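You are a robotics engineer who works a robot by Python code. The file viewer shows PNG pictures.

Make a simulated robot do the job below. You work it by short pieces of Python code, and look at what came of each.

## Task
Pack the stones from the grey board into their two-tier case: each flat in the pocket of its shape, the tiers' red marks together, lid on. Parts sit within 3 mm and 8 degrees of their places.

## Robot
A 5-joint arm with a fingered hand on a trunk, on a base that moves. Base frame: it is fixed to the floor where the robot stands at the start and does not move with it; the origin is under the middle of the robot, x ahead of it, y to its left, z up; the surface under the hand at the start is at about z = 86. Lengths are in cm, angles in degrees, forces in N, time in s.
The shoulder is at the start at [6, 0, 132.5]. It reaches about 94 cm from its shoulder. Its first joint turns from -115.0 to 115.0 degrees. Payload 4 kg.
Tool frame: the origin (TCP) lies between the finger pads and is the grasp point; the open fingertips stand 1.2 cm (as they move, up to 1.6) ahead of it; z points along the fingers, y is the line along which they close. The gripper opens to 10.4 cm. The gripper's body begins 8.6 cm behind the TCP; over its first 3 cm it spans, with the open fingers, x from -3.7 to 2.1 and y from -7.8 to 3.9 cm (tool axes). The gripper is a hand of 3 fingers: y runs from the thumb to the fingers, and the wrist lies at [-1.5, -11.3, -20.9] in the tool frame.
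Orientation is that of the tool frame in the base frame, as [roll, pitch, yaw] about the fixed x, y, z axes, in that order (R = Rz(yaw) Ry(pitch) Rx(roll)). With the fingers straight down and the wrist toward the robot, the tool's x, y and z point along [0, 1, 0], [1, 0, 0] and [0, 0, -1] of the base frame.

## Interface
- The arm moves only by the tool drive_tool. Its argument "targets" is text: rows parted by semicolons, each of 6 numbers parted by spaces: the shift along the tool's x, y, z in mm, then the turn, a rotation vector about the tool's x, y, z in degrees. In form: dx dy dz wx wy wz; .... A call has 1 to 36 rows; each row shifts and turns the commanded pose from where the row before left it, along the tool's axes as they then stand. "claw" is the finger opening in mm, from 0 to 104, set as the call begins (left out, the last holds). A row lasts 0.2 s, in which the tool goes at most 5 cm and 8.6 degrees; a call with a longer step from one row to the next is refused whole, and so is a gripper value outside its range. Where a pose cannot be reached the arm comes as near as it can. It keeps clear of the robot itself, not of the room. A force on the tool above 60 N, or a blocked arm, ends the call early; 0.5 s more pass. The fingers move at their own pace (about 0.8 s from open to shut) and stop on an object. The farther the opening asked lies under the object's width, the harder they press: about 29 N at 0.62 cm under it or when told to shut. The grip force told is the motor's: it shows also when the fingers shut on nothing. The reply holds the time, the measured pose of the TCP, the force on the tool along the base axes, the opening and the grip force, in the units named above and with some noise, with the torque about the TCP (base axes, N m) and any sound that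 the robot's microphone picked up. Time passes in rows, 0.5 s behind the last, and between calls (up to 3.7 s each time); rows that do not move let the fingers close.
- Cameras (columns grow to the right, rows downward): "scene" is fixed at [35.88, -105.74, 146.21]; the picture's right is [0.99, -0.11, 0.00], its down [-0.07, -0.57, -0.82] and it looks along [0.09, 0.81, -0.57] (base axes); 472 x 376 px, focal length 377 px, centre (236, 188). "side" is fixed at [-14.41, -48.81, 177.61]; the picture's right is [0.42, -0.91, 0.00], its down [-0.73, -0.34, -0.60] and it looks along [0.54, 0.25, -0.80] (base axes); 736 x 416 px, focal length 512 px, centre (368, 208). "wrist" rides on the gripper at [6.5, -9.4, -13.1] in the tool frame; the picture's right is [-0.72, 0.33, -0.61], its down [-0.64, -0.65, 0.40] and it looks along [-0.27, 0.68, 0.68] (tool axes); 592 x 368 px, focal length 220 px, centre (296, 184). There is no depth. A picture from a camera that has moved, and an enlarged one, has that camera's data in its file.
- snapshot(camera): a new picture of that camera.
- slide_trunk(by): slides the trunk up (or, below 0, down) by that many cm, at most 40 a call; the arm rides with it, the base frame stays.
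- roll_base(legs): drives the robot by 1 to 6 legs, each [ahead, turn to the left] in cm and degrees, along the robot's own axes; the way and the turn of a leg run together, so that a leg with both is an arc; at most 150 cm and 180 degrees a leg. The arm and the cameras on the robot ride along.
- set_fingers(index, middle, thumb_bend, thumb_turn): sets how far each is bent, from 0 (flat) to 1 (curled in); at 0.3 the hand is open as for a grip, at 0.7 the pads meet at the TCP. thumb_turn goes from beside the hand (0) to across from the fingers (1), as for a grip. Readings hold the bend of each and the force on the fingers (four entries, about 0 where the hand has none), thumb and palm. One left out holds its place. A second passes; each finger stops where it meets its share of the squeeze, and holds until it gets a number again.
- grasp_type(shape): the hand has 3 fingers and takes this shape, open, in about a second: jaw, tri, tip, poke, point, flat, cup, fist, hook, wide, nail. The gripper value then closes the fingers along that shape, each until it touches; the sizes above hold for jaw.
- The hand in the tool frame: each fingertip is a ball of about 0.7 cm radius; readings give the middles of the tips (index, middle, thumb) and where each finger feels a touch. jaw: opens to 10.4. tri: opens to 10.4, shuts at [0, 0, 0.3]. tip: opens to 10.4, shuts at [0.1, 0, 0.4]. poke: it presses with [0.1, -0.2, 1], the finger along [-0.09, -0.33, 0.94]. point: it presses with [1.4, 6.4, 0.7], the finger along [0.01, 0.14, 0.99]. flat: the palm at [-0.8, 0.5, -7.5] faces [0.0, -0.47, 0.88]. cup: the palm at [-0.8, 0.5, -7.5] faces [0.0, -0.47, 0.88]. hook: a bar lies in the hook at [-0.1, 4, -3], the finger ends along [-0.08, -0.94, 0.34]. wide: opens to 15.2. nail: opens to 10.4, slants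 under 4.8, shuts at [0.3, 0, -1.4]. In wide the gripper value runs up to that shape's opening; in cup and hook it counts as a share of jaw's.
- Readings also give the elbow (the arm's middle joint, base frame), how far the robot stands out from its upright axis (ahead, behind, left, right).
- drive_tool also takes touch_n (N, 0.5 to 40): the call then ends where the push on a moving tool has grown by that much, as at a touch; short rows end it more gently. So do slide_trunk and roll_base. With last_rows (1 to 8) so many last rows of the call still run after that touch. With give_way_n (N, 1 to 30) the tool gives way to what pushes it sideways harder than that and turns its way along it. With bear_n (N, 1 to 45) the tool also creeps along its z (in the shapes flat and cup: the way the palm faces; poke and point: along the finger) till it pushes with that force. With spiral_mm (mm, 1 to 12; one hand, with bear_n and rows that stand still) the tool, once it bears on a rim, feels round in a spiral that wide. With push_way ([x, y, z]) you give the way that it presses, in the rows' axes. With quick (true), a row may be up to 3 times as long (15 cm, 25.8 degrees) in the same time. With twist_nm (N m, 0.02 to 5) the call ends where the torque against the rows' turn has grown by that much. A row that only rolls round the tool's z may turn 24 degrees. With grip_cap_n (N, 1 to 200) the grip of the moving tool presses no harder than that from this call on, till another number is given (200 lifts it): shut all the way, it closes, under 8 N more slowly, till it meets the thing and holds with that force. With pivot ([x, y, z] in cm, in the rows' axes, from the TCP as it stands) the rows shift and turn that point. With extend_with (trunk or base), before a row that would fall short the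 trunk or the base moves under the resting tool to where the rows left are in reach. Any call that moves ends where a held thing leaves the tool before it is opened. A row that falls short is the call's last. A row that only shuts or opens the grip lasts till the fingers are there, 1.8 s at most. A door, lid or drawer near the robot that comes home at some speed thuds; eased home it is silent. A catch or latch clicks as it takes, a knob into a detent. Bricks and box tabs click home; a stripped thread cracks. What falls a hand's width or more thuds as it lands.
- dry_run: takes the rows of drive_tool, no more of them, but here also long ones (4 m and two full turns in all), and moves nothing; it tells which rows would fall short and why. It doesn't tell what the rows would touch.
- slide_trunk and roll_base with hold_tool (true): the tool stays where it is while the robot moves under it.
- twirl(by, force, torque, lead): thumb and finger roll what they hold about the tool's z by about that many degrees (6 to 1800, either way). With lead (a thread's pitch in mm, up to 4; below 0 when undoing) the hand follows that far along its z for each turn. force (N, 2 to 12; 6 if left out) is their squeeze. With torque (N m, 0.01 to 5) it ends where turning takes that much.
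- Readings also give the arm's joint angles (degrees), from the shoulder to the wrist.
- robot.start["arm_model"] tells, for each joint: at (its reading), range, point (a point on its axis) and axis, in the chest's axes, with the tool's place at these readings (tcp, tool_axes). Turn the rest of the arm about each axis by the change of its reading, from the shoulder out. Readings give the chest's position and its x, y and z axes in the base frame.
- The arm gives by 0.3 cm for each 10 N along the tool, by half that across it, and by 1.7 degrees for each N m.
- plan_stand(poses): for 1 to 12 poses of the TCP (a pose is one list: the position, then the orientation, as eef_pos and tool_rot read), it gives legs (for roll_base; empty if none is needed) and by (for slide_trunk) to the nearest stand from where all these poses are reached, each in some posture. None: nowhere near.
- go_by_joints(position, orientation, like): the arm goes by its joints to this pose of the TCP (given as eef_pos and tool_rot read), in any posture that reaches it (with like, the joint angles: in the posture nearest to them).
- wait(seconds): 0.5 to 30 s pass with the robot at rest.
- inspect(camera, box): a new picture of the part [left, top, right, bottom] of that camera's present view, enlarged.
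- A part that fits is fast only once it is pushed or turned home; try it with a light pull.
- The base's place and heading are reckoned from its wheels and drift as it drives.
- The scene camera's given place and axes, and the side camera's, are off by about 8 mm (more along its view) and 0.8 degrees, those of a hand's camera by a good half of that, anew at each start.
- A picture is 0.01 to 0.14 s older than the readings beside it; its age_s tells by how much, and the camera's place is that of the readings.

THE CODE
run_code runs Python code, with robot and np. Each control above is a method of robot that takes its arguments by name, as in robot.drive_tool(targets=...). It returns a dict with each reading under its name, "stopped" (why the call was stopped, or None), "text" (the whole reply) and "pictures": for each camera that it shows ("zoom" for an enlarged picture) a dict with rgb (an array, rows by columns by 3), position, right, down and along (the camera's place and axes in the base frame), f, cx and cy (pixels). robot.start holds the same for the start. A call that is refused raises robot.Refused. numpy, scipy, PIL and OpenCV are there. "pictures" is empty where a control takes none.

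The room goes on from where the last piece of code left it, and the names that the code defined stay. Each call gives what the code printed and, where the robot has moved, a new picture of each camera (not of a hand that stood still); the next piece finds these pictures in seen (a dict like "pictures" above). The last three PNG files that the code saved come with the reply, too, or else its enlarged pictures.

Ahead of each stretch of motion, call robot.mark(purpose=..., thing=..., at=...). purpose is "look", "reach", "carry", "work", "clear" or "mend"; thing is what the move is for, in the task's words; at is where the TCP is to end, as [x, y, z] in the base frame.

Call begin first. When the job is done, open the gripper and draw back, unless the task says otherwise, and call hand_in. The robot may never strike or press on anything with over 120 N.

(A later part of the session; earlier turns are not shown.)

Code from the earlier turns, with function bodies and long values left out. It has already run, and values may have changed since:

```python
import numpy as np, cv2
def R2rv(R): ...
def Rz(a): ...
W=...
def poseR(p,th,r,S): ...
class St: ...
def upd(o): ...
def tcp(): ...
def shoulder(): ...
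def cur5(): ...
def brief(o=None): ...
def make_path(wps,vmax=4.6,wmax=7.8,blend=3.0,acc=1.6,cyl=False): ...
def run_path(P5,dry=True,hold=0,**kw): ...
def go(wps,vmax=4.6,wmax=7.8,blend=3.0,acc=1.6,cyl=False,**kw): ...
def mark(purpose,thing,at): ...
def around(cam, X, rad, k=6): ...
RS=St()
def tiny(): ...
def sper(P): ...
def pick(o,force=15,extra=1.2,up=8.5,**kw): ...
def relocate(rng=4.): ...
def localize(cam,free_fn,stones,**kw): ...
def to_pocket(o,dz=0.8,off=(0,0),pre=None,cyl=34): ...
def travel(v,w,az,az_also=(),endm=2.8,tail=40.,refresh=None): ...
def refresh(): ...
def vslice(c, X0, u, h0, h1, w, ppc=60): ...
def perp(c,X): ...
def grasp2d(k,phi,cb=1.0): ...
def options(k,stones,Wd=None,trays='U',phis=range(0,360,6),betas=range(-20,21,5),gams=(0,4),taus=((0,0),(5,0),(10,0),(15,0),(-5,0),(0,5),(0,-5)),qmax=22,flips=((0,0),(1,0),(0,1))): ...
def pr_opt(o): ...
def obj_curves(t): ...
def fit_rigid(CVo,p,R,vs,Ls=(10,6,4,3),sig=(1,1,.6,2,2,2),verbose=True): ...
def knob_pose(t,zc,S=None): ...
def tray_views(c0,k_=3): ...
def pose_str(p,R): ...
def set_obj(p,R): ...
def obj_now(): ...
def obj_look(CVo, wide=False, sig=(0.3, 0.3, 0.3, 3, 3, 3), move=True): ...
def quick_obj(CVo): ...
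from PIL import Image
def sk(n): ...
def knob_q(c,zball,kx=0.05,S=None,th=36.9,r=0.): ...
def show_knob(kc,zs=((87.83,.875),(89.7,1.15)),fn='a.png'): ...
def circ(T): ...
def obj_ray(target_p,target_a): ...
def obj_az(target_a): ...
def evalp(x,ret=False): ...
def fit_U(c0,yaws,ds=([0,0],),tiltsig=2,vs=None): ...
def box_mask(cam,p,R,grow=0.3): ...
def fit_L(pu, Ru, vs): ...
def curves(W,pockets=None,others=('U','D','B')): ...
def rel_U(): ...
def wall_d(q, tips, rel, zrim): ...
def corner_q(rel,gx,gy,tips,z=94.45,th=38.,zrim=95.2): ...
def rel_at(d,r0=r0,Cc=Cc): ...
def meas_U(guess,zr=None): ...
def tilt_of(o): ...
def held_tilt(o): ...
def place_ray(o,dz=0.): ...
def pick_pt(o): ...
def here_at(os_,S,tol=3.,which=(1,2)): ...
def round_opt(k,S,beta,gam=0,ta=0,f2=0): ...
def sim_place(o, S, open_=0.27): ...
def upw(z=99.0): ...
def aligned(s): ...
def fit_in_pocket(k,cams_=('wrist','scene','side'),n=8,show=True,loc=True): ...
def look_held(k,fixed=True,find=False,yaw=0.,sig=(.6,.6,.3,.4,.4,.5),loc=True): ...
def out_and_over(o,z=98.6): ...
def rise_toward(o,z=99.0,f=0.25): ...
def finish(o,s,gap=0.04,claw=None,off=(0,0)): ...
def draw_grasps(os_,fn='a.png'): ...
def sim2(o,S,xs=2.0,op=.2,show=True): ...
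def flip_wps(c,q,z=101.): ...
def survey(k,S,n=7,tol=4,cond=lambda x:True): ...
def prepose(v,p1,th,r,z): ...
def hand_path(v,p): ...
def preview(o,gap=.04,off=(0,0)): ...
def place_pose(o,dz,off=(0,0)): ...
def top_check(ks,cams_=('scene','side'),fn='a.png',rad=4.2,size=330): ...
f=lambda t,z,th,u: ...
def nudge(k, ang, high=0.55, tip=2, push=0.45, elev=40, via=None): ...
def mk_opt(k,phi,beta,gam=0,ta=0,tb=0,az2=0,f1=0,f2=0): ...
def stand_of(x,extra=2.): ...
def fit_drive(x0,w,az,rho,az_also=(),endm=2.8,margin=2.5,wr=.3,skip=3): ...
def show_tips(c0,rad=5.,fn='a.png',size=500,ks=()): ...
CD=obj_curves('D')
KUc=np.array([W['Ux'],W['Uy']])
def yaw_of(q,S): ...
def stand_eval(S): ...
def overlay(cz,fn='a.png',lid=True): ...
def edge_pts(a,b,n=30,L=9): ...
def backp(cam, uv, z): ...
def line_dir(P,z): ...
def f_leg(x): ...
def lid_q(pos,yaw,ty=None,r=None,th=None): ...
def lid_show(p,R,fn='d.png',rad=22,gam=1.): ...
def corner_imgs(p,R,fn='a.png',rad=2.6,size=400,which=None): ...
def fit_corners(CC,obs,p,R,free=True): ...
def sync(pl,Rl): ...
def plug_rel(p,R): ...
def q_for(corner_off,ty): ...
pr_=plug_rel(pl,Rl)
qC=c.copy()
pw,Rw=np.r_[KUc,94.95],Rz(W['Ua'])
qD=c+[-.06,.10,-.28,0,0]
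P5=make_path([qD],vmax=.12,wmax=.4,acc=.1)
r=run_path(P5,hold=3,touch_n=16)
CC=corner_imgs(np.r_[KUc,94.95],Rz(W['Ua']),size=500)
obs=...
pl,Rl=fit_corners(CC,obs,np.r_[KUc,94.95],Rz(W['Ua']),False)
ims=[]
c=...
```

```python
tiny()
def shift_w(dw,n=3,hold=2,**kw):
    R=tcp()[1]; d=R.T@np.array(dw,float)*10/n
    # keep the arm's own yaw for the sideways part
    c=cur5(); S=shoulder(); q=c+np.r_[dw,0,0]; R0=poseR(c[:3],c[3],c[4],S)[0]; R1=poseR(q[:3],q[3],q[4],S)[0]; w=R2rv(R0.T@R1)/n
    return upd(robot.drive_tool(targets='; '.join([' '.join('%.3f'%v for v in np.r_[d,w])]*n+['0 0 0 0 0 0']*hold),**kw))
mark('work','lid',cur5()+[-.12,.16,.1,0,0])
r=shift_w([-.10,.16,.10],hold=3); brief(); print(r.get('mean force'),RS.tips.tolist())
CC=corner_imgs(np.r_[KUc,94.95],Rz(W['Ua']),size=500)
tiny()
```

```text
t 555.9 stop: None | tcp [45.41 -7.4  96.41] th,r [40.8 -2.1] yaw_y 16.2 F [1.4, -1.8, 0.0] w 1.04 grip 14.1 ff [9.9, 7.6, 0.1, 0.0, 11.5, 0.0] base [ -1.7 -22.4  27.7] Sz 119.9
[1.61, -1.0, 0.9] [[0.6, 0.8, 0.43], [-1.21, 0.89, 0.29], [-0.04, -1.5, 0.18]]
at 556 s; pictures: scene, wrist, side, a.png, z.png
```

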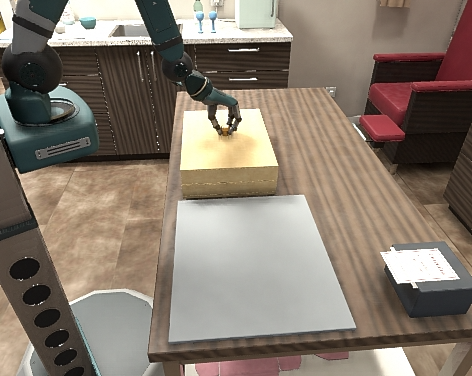

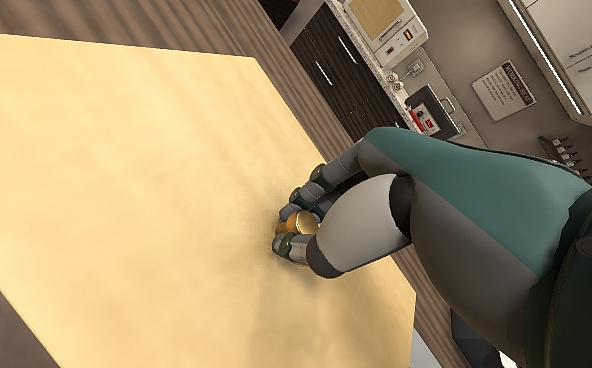

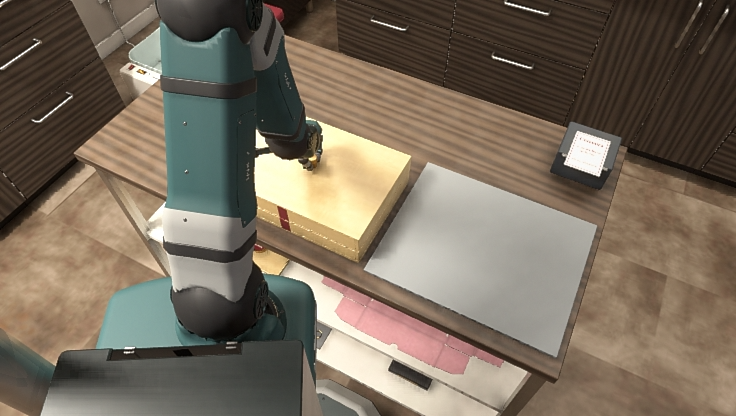

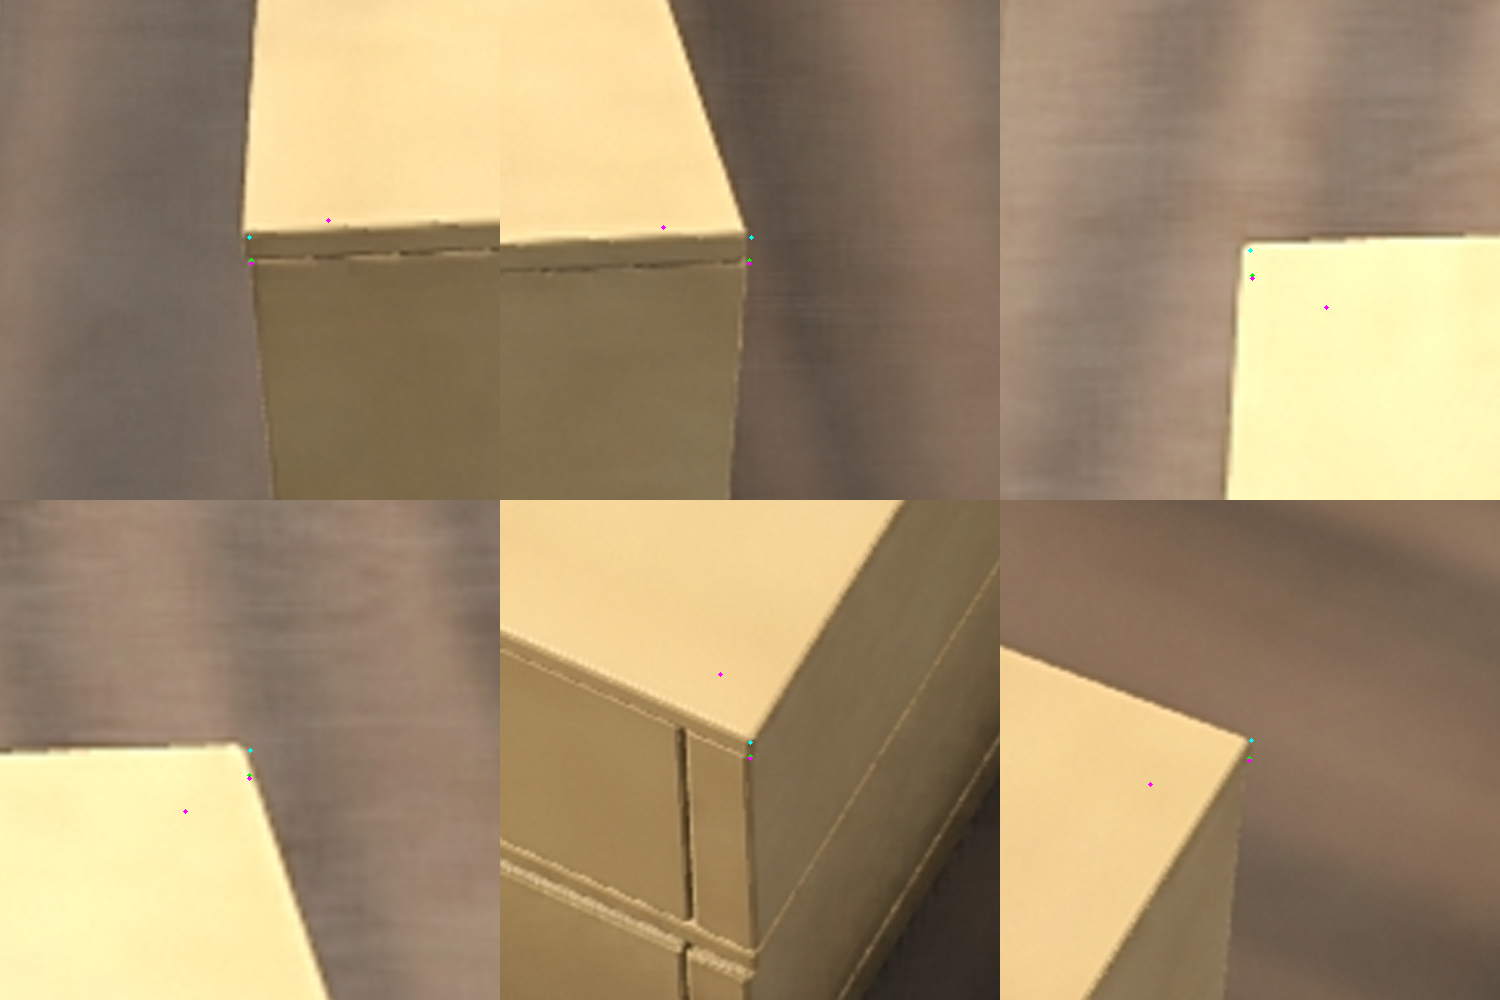

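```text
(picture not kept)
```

```python
tiny()
c=cur5(); a=c+[0,0,4,0,0]; b_=np.r_[c[:2],c[2]+19,37.,0.]
mark('clear','lid',b_)
r=upd(robot.drive_tool(targets='0 0 0 0 0 0',claw=44)); RS.claw=44; brief()
assert r['gripper_width']>3.6
r=go([a,b_],vmax=4.,acc=1.2,blend=2.); brief()
CC=corner_imgs(np.r_[KUc,94.95],Rz(W['Ua']),size=500)
ims=[around('side',np.r_[KUc,92.],24,k=4).rgb,around('scene',np.r_[KUc,92.],24,k=6).rgb]
h=min(i.shape[0] for i in ims); Image.fromarray(np.hstack([cv2.resize(i,(int(i.shape[1]*h/i.shape[0]),h),interpolation=cv2.INTER_AREA) for i in ims])).save('d.png')
tiny()
```

```text
t 557.5 stop: None | tcp [45.39 -7.44 96.43] th,r [40.8 -2.3] yaw_y 16.2 F [0.3, -0.1, 0.6] w 4.49 grip 0.1 ff [0.1, 0.1, 0.1, 0.1, 0.4, 0.0] base [ -1.8 -22.4  27.7] Sz 119.9
t 559.6 stop: None | tcp [ 45.47  -7.18 115.42] th,r [37.4 -0.1] yaw_y 14.6 F [0.3, -0.4, -0.1] w 4.32 grip 0.1 ff [0.0, 0.0, 0.0, 0.1, 0.0, 0.0] base [ -1.8 -22.4  27.7] Sz 119.9
at 560 s; pictures: scene, wrist, side, a.png, d.png, z.png
```

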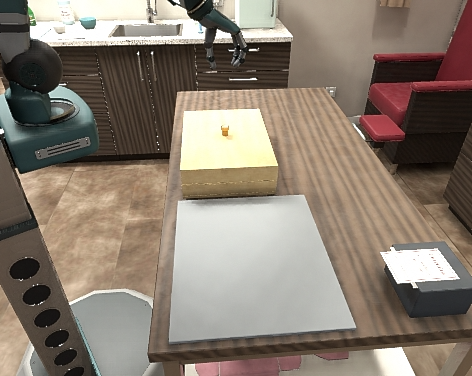

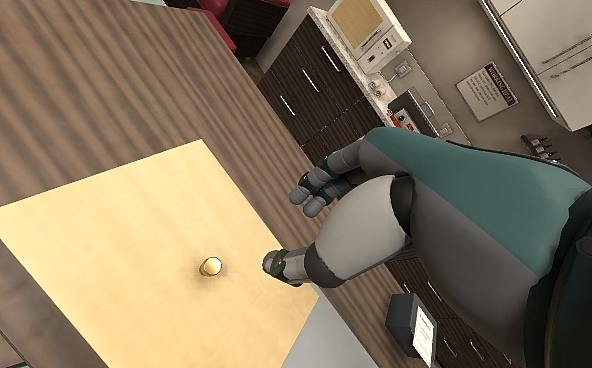

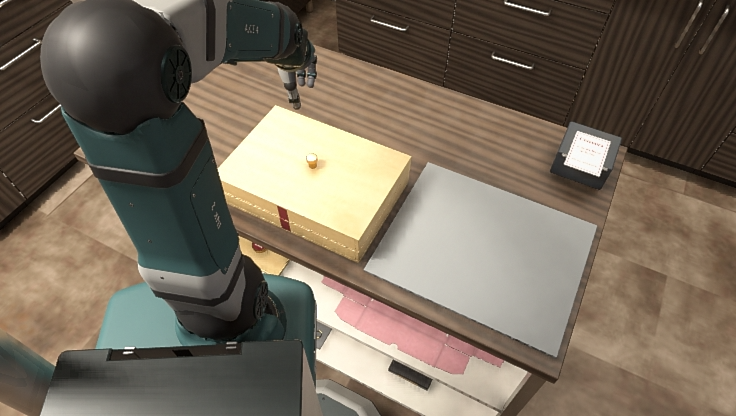

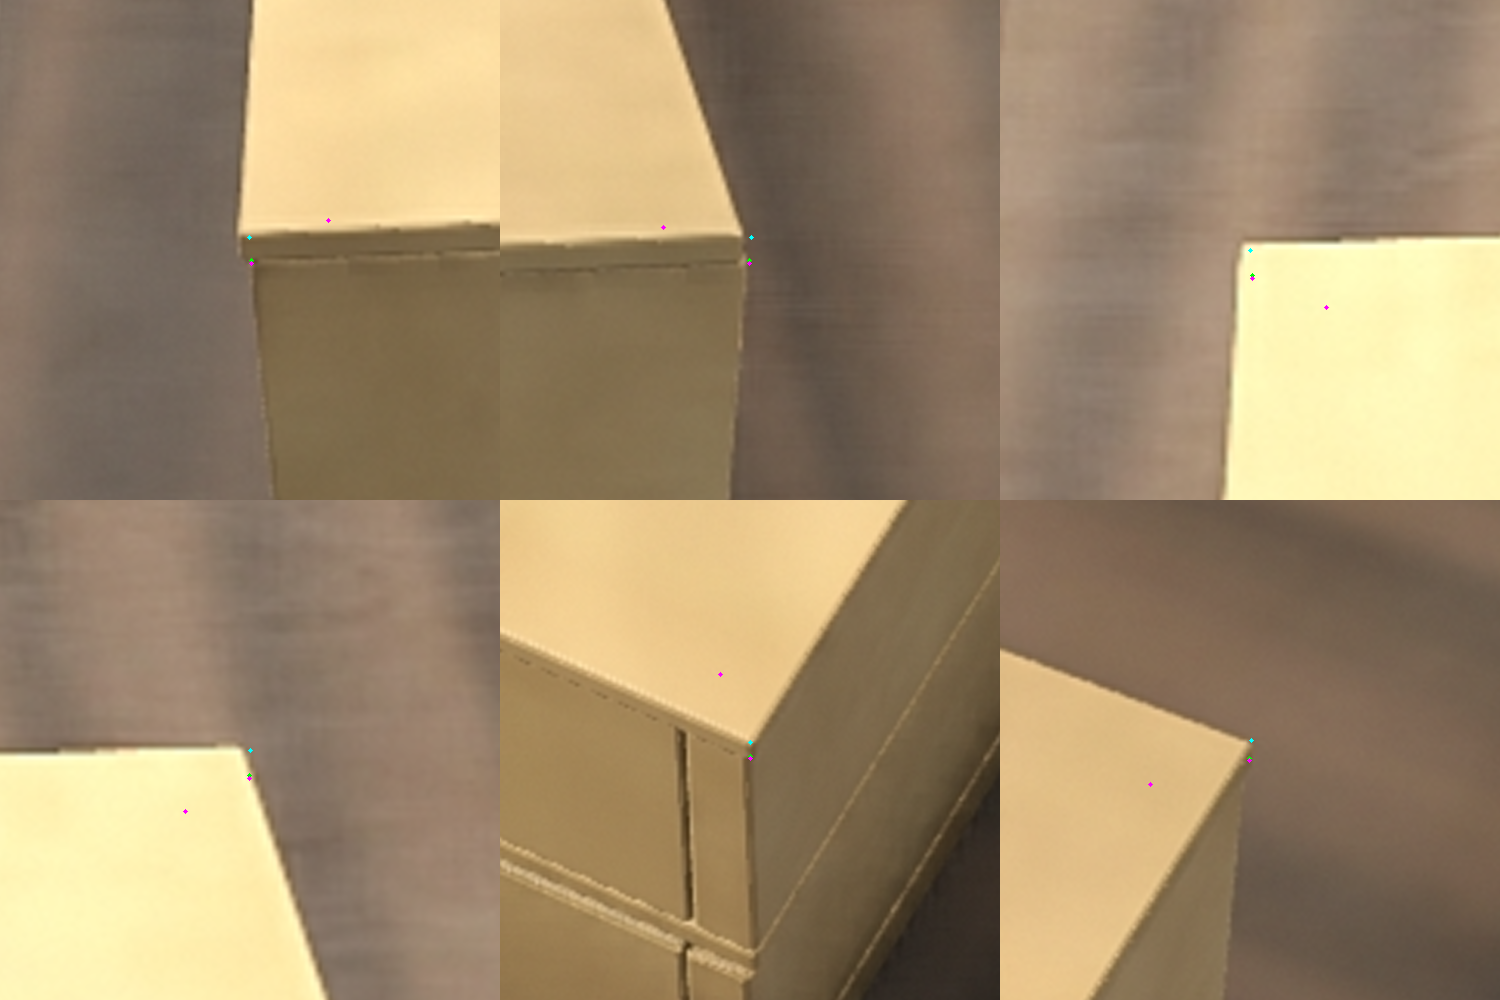

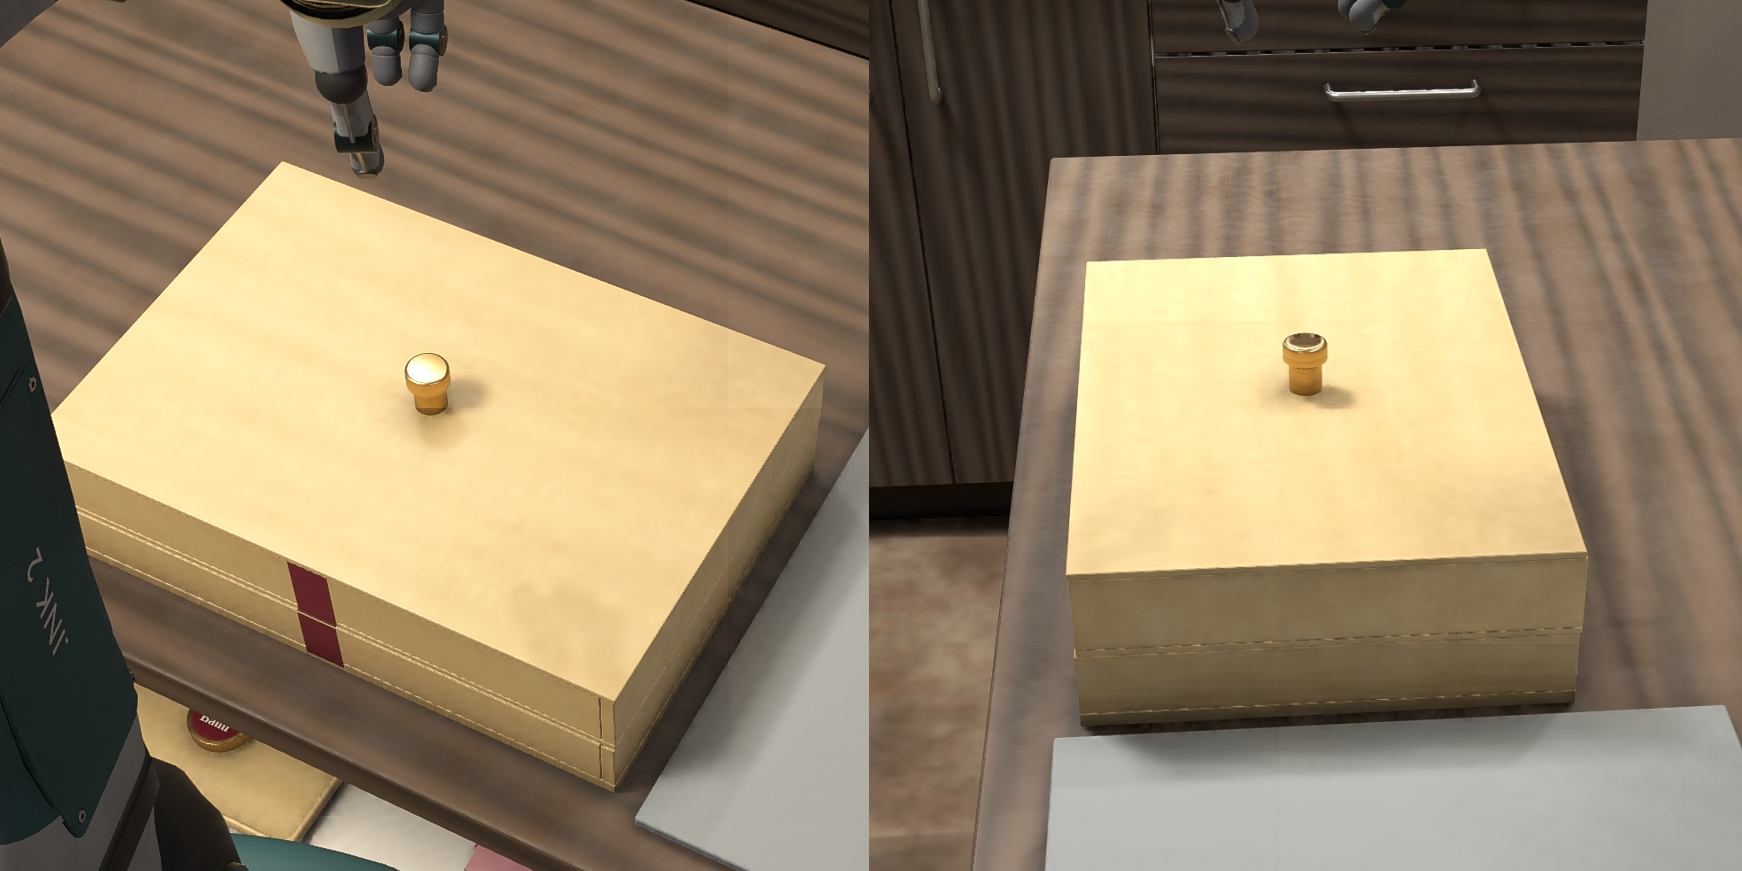

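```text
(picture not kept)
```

```python
tiny()
obs=[(0,0,(239,233)),(0,1,(241,259)),(1,0,(243,233)),(1,1,(241,259)),(2,0,(242,241)),(3,0,(243,245)),(4,0,(250,242)),(4,1,(251,259)),(5,0,(250,241))]
pl,Rl=fit_corners(CC,obs,np.r_[KUc,94.95],Rz(W['Ua']),False); print(pose_str(pl,Rl),'rel U',(pl[:2]-KUc).round(2),'rel L',(pl[:2]-[W['Lx'],W['Ly']]).round(2))
print('upper on lower',np.round([W['Ux']-W['Lx'],W['Uy']-W['Ly'],W['Ua']-W['La']],2))
tiny()
```

```text
size [12.23 17.7   0.32] rms 0.39 sd [0.01 0.02 0.02 0.04 0.05 0.03]
p [45.54 -7.59 95.04] tilt [0.01 0.06] yaw-to-lower 0.02 rel U [-0.07 -0.07] rel L [ 0.01 -0.15]
upper on lower [ 0.08 -0.08  0.02]
at 560 s; pictures: z.png
```

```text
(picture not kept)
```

Request:
hand_in()

```text
Handed in.
```

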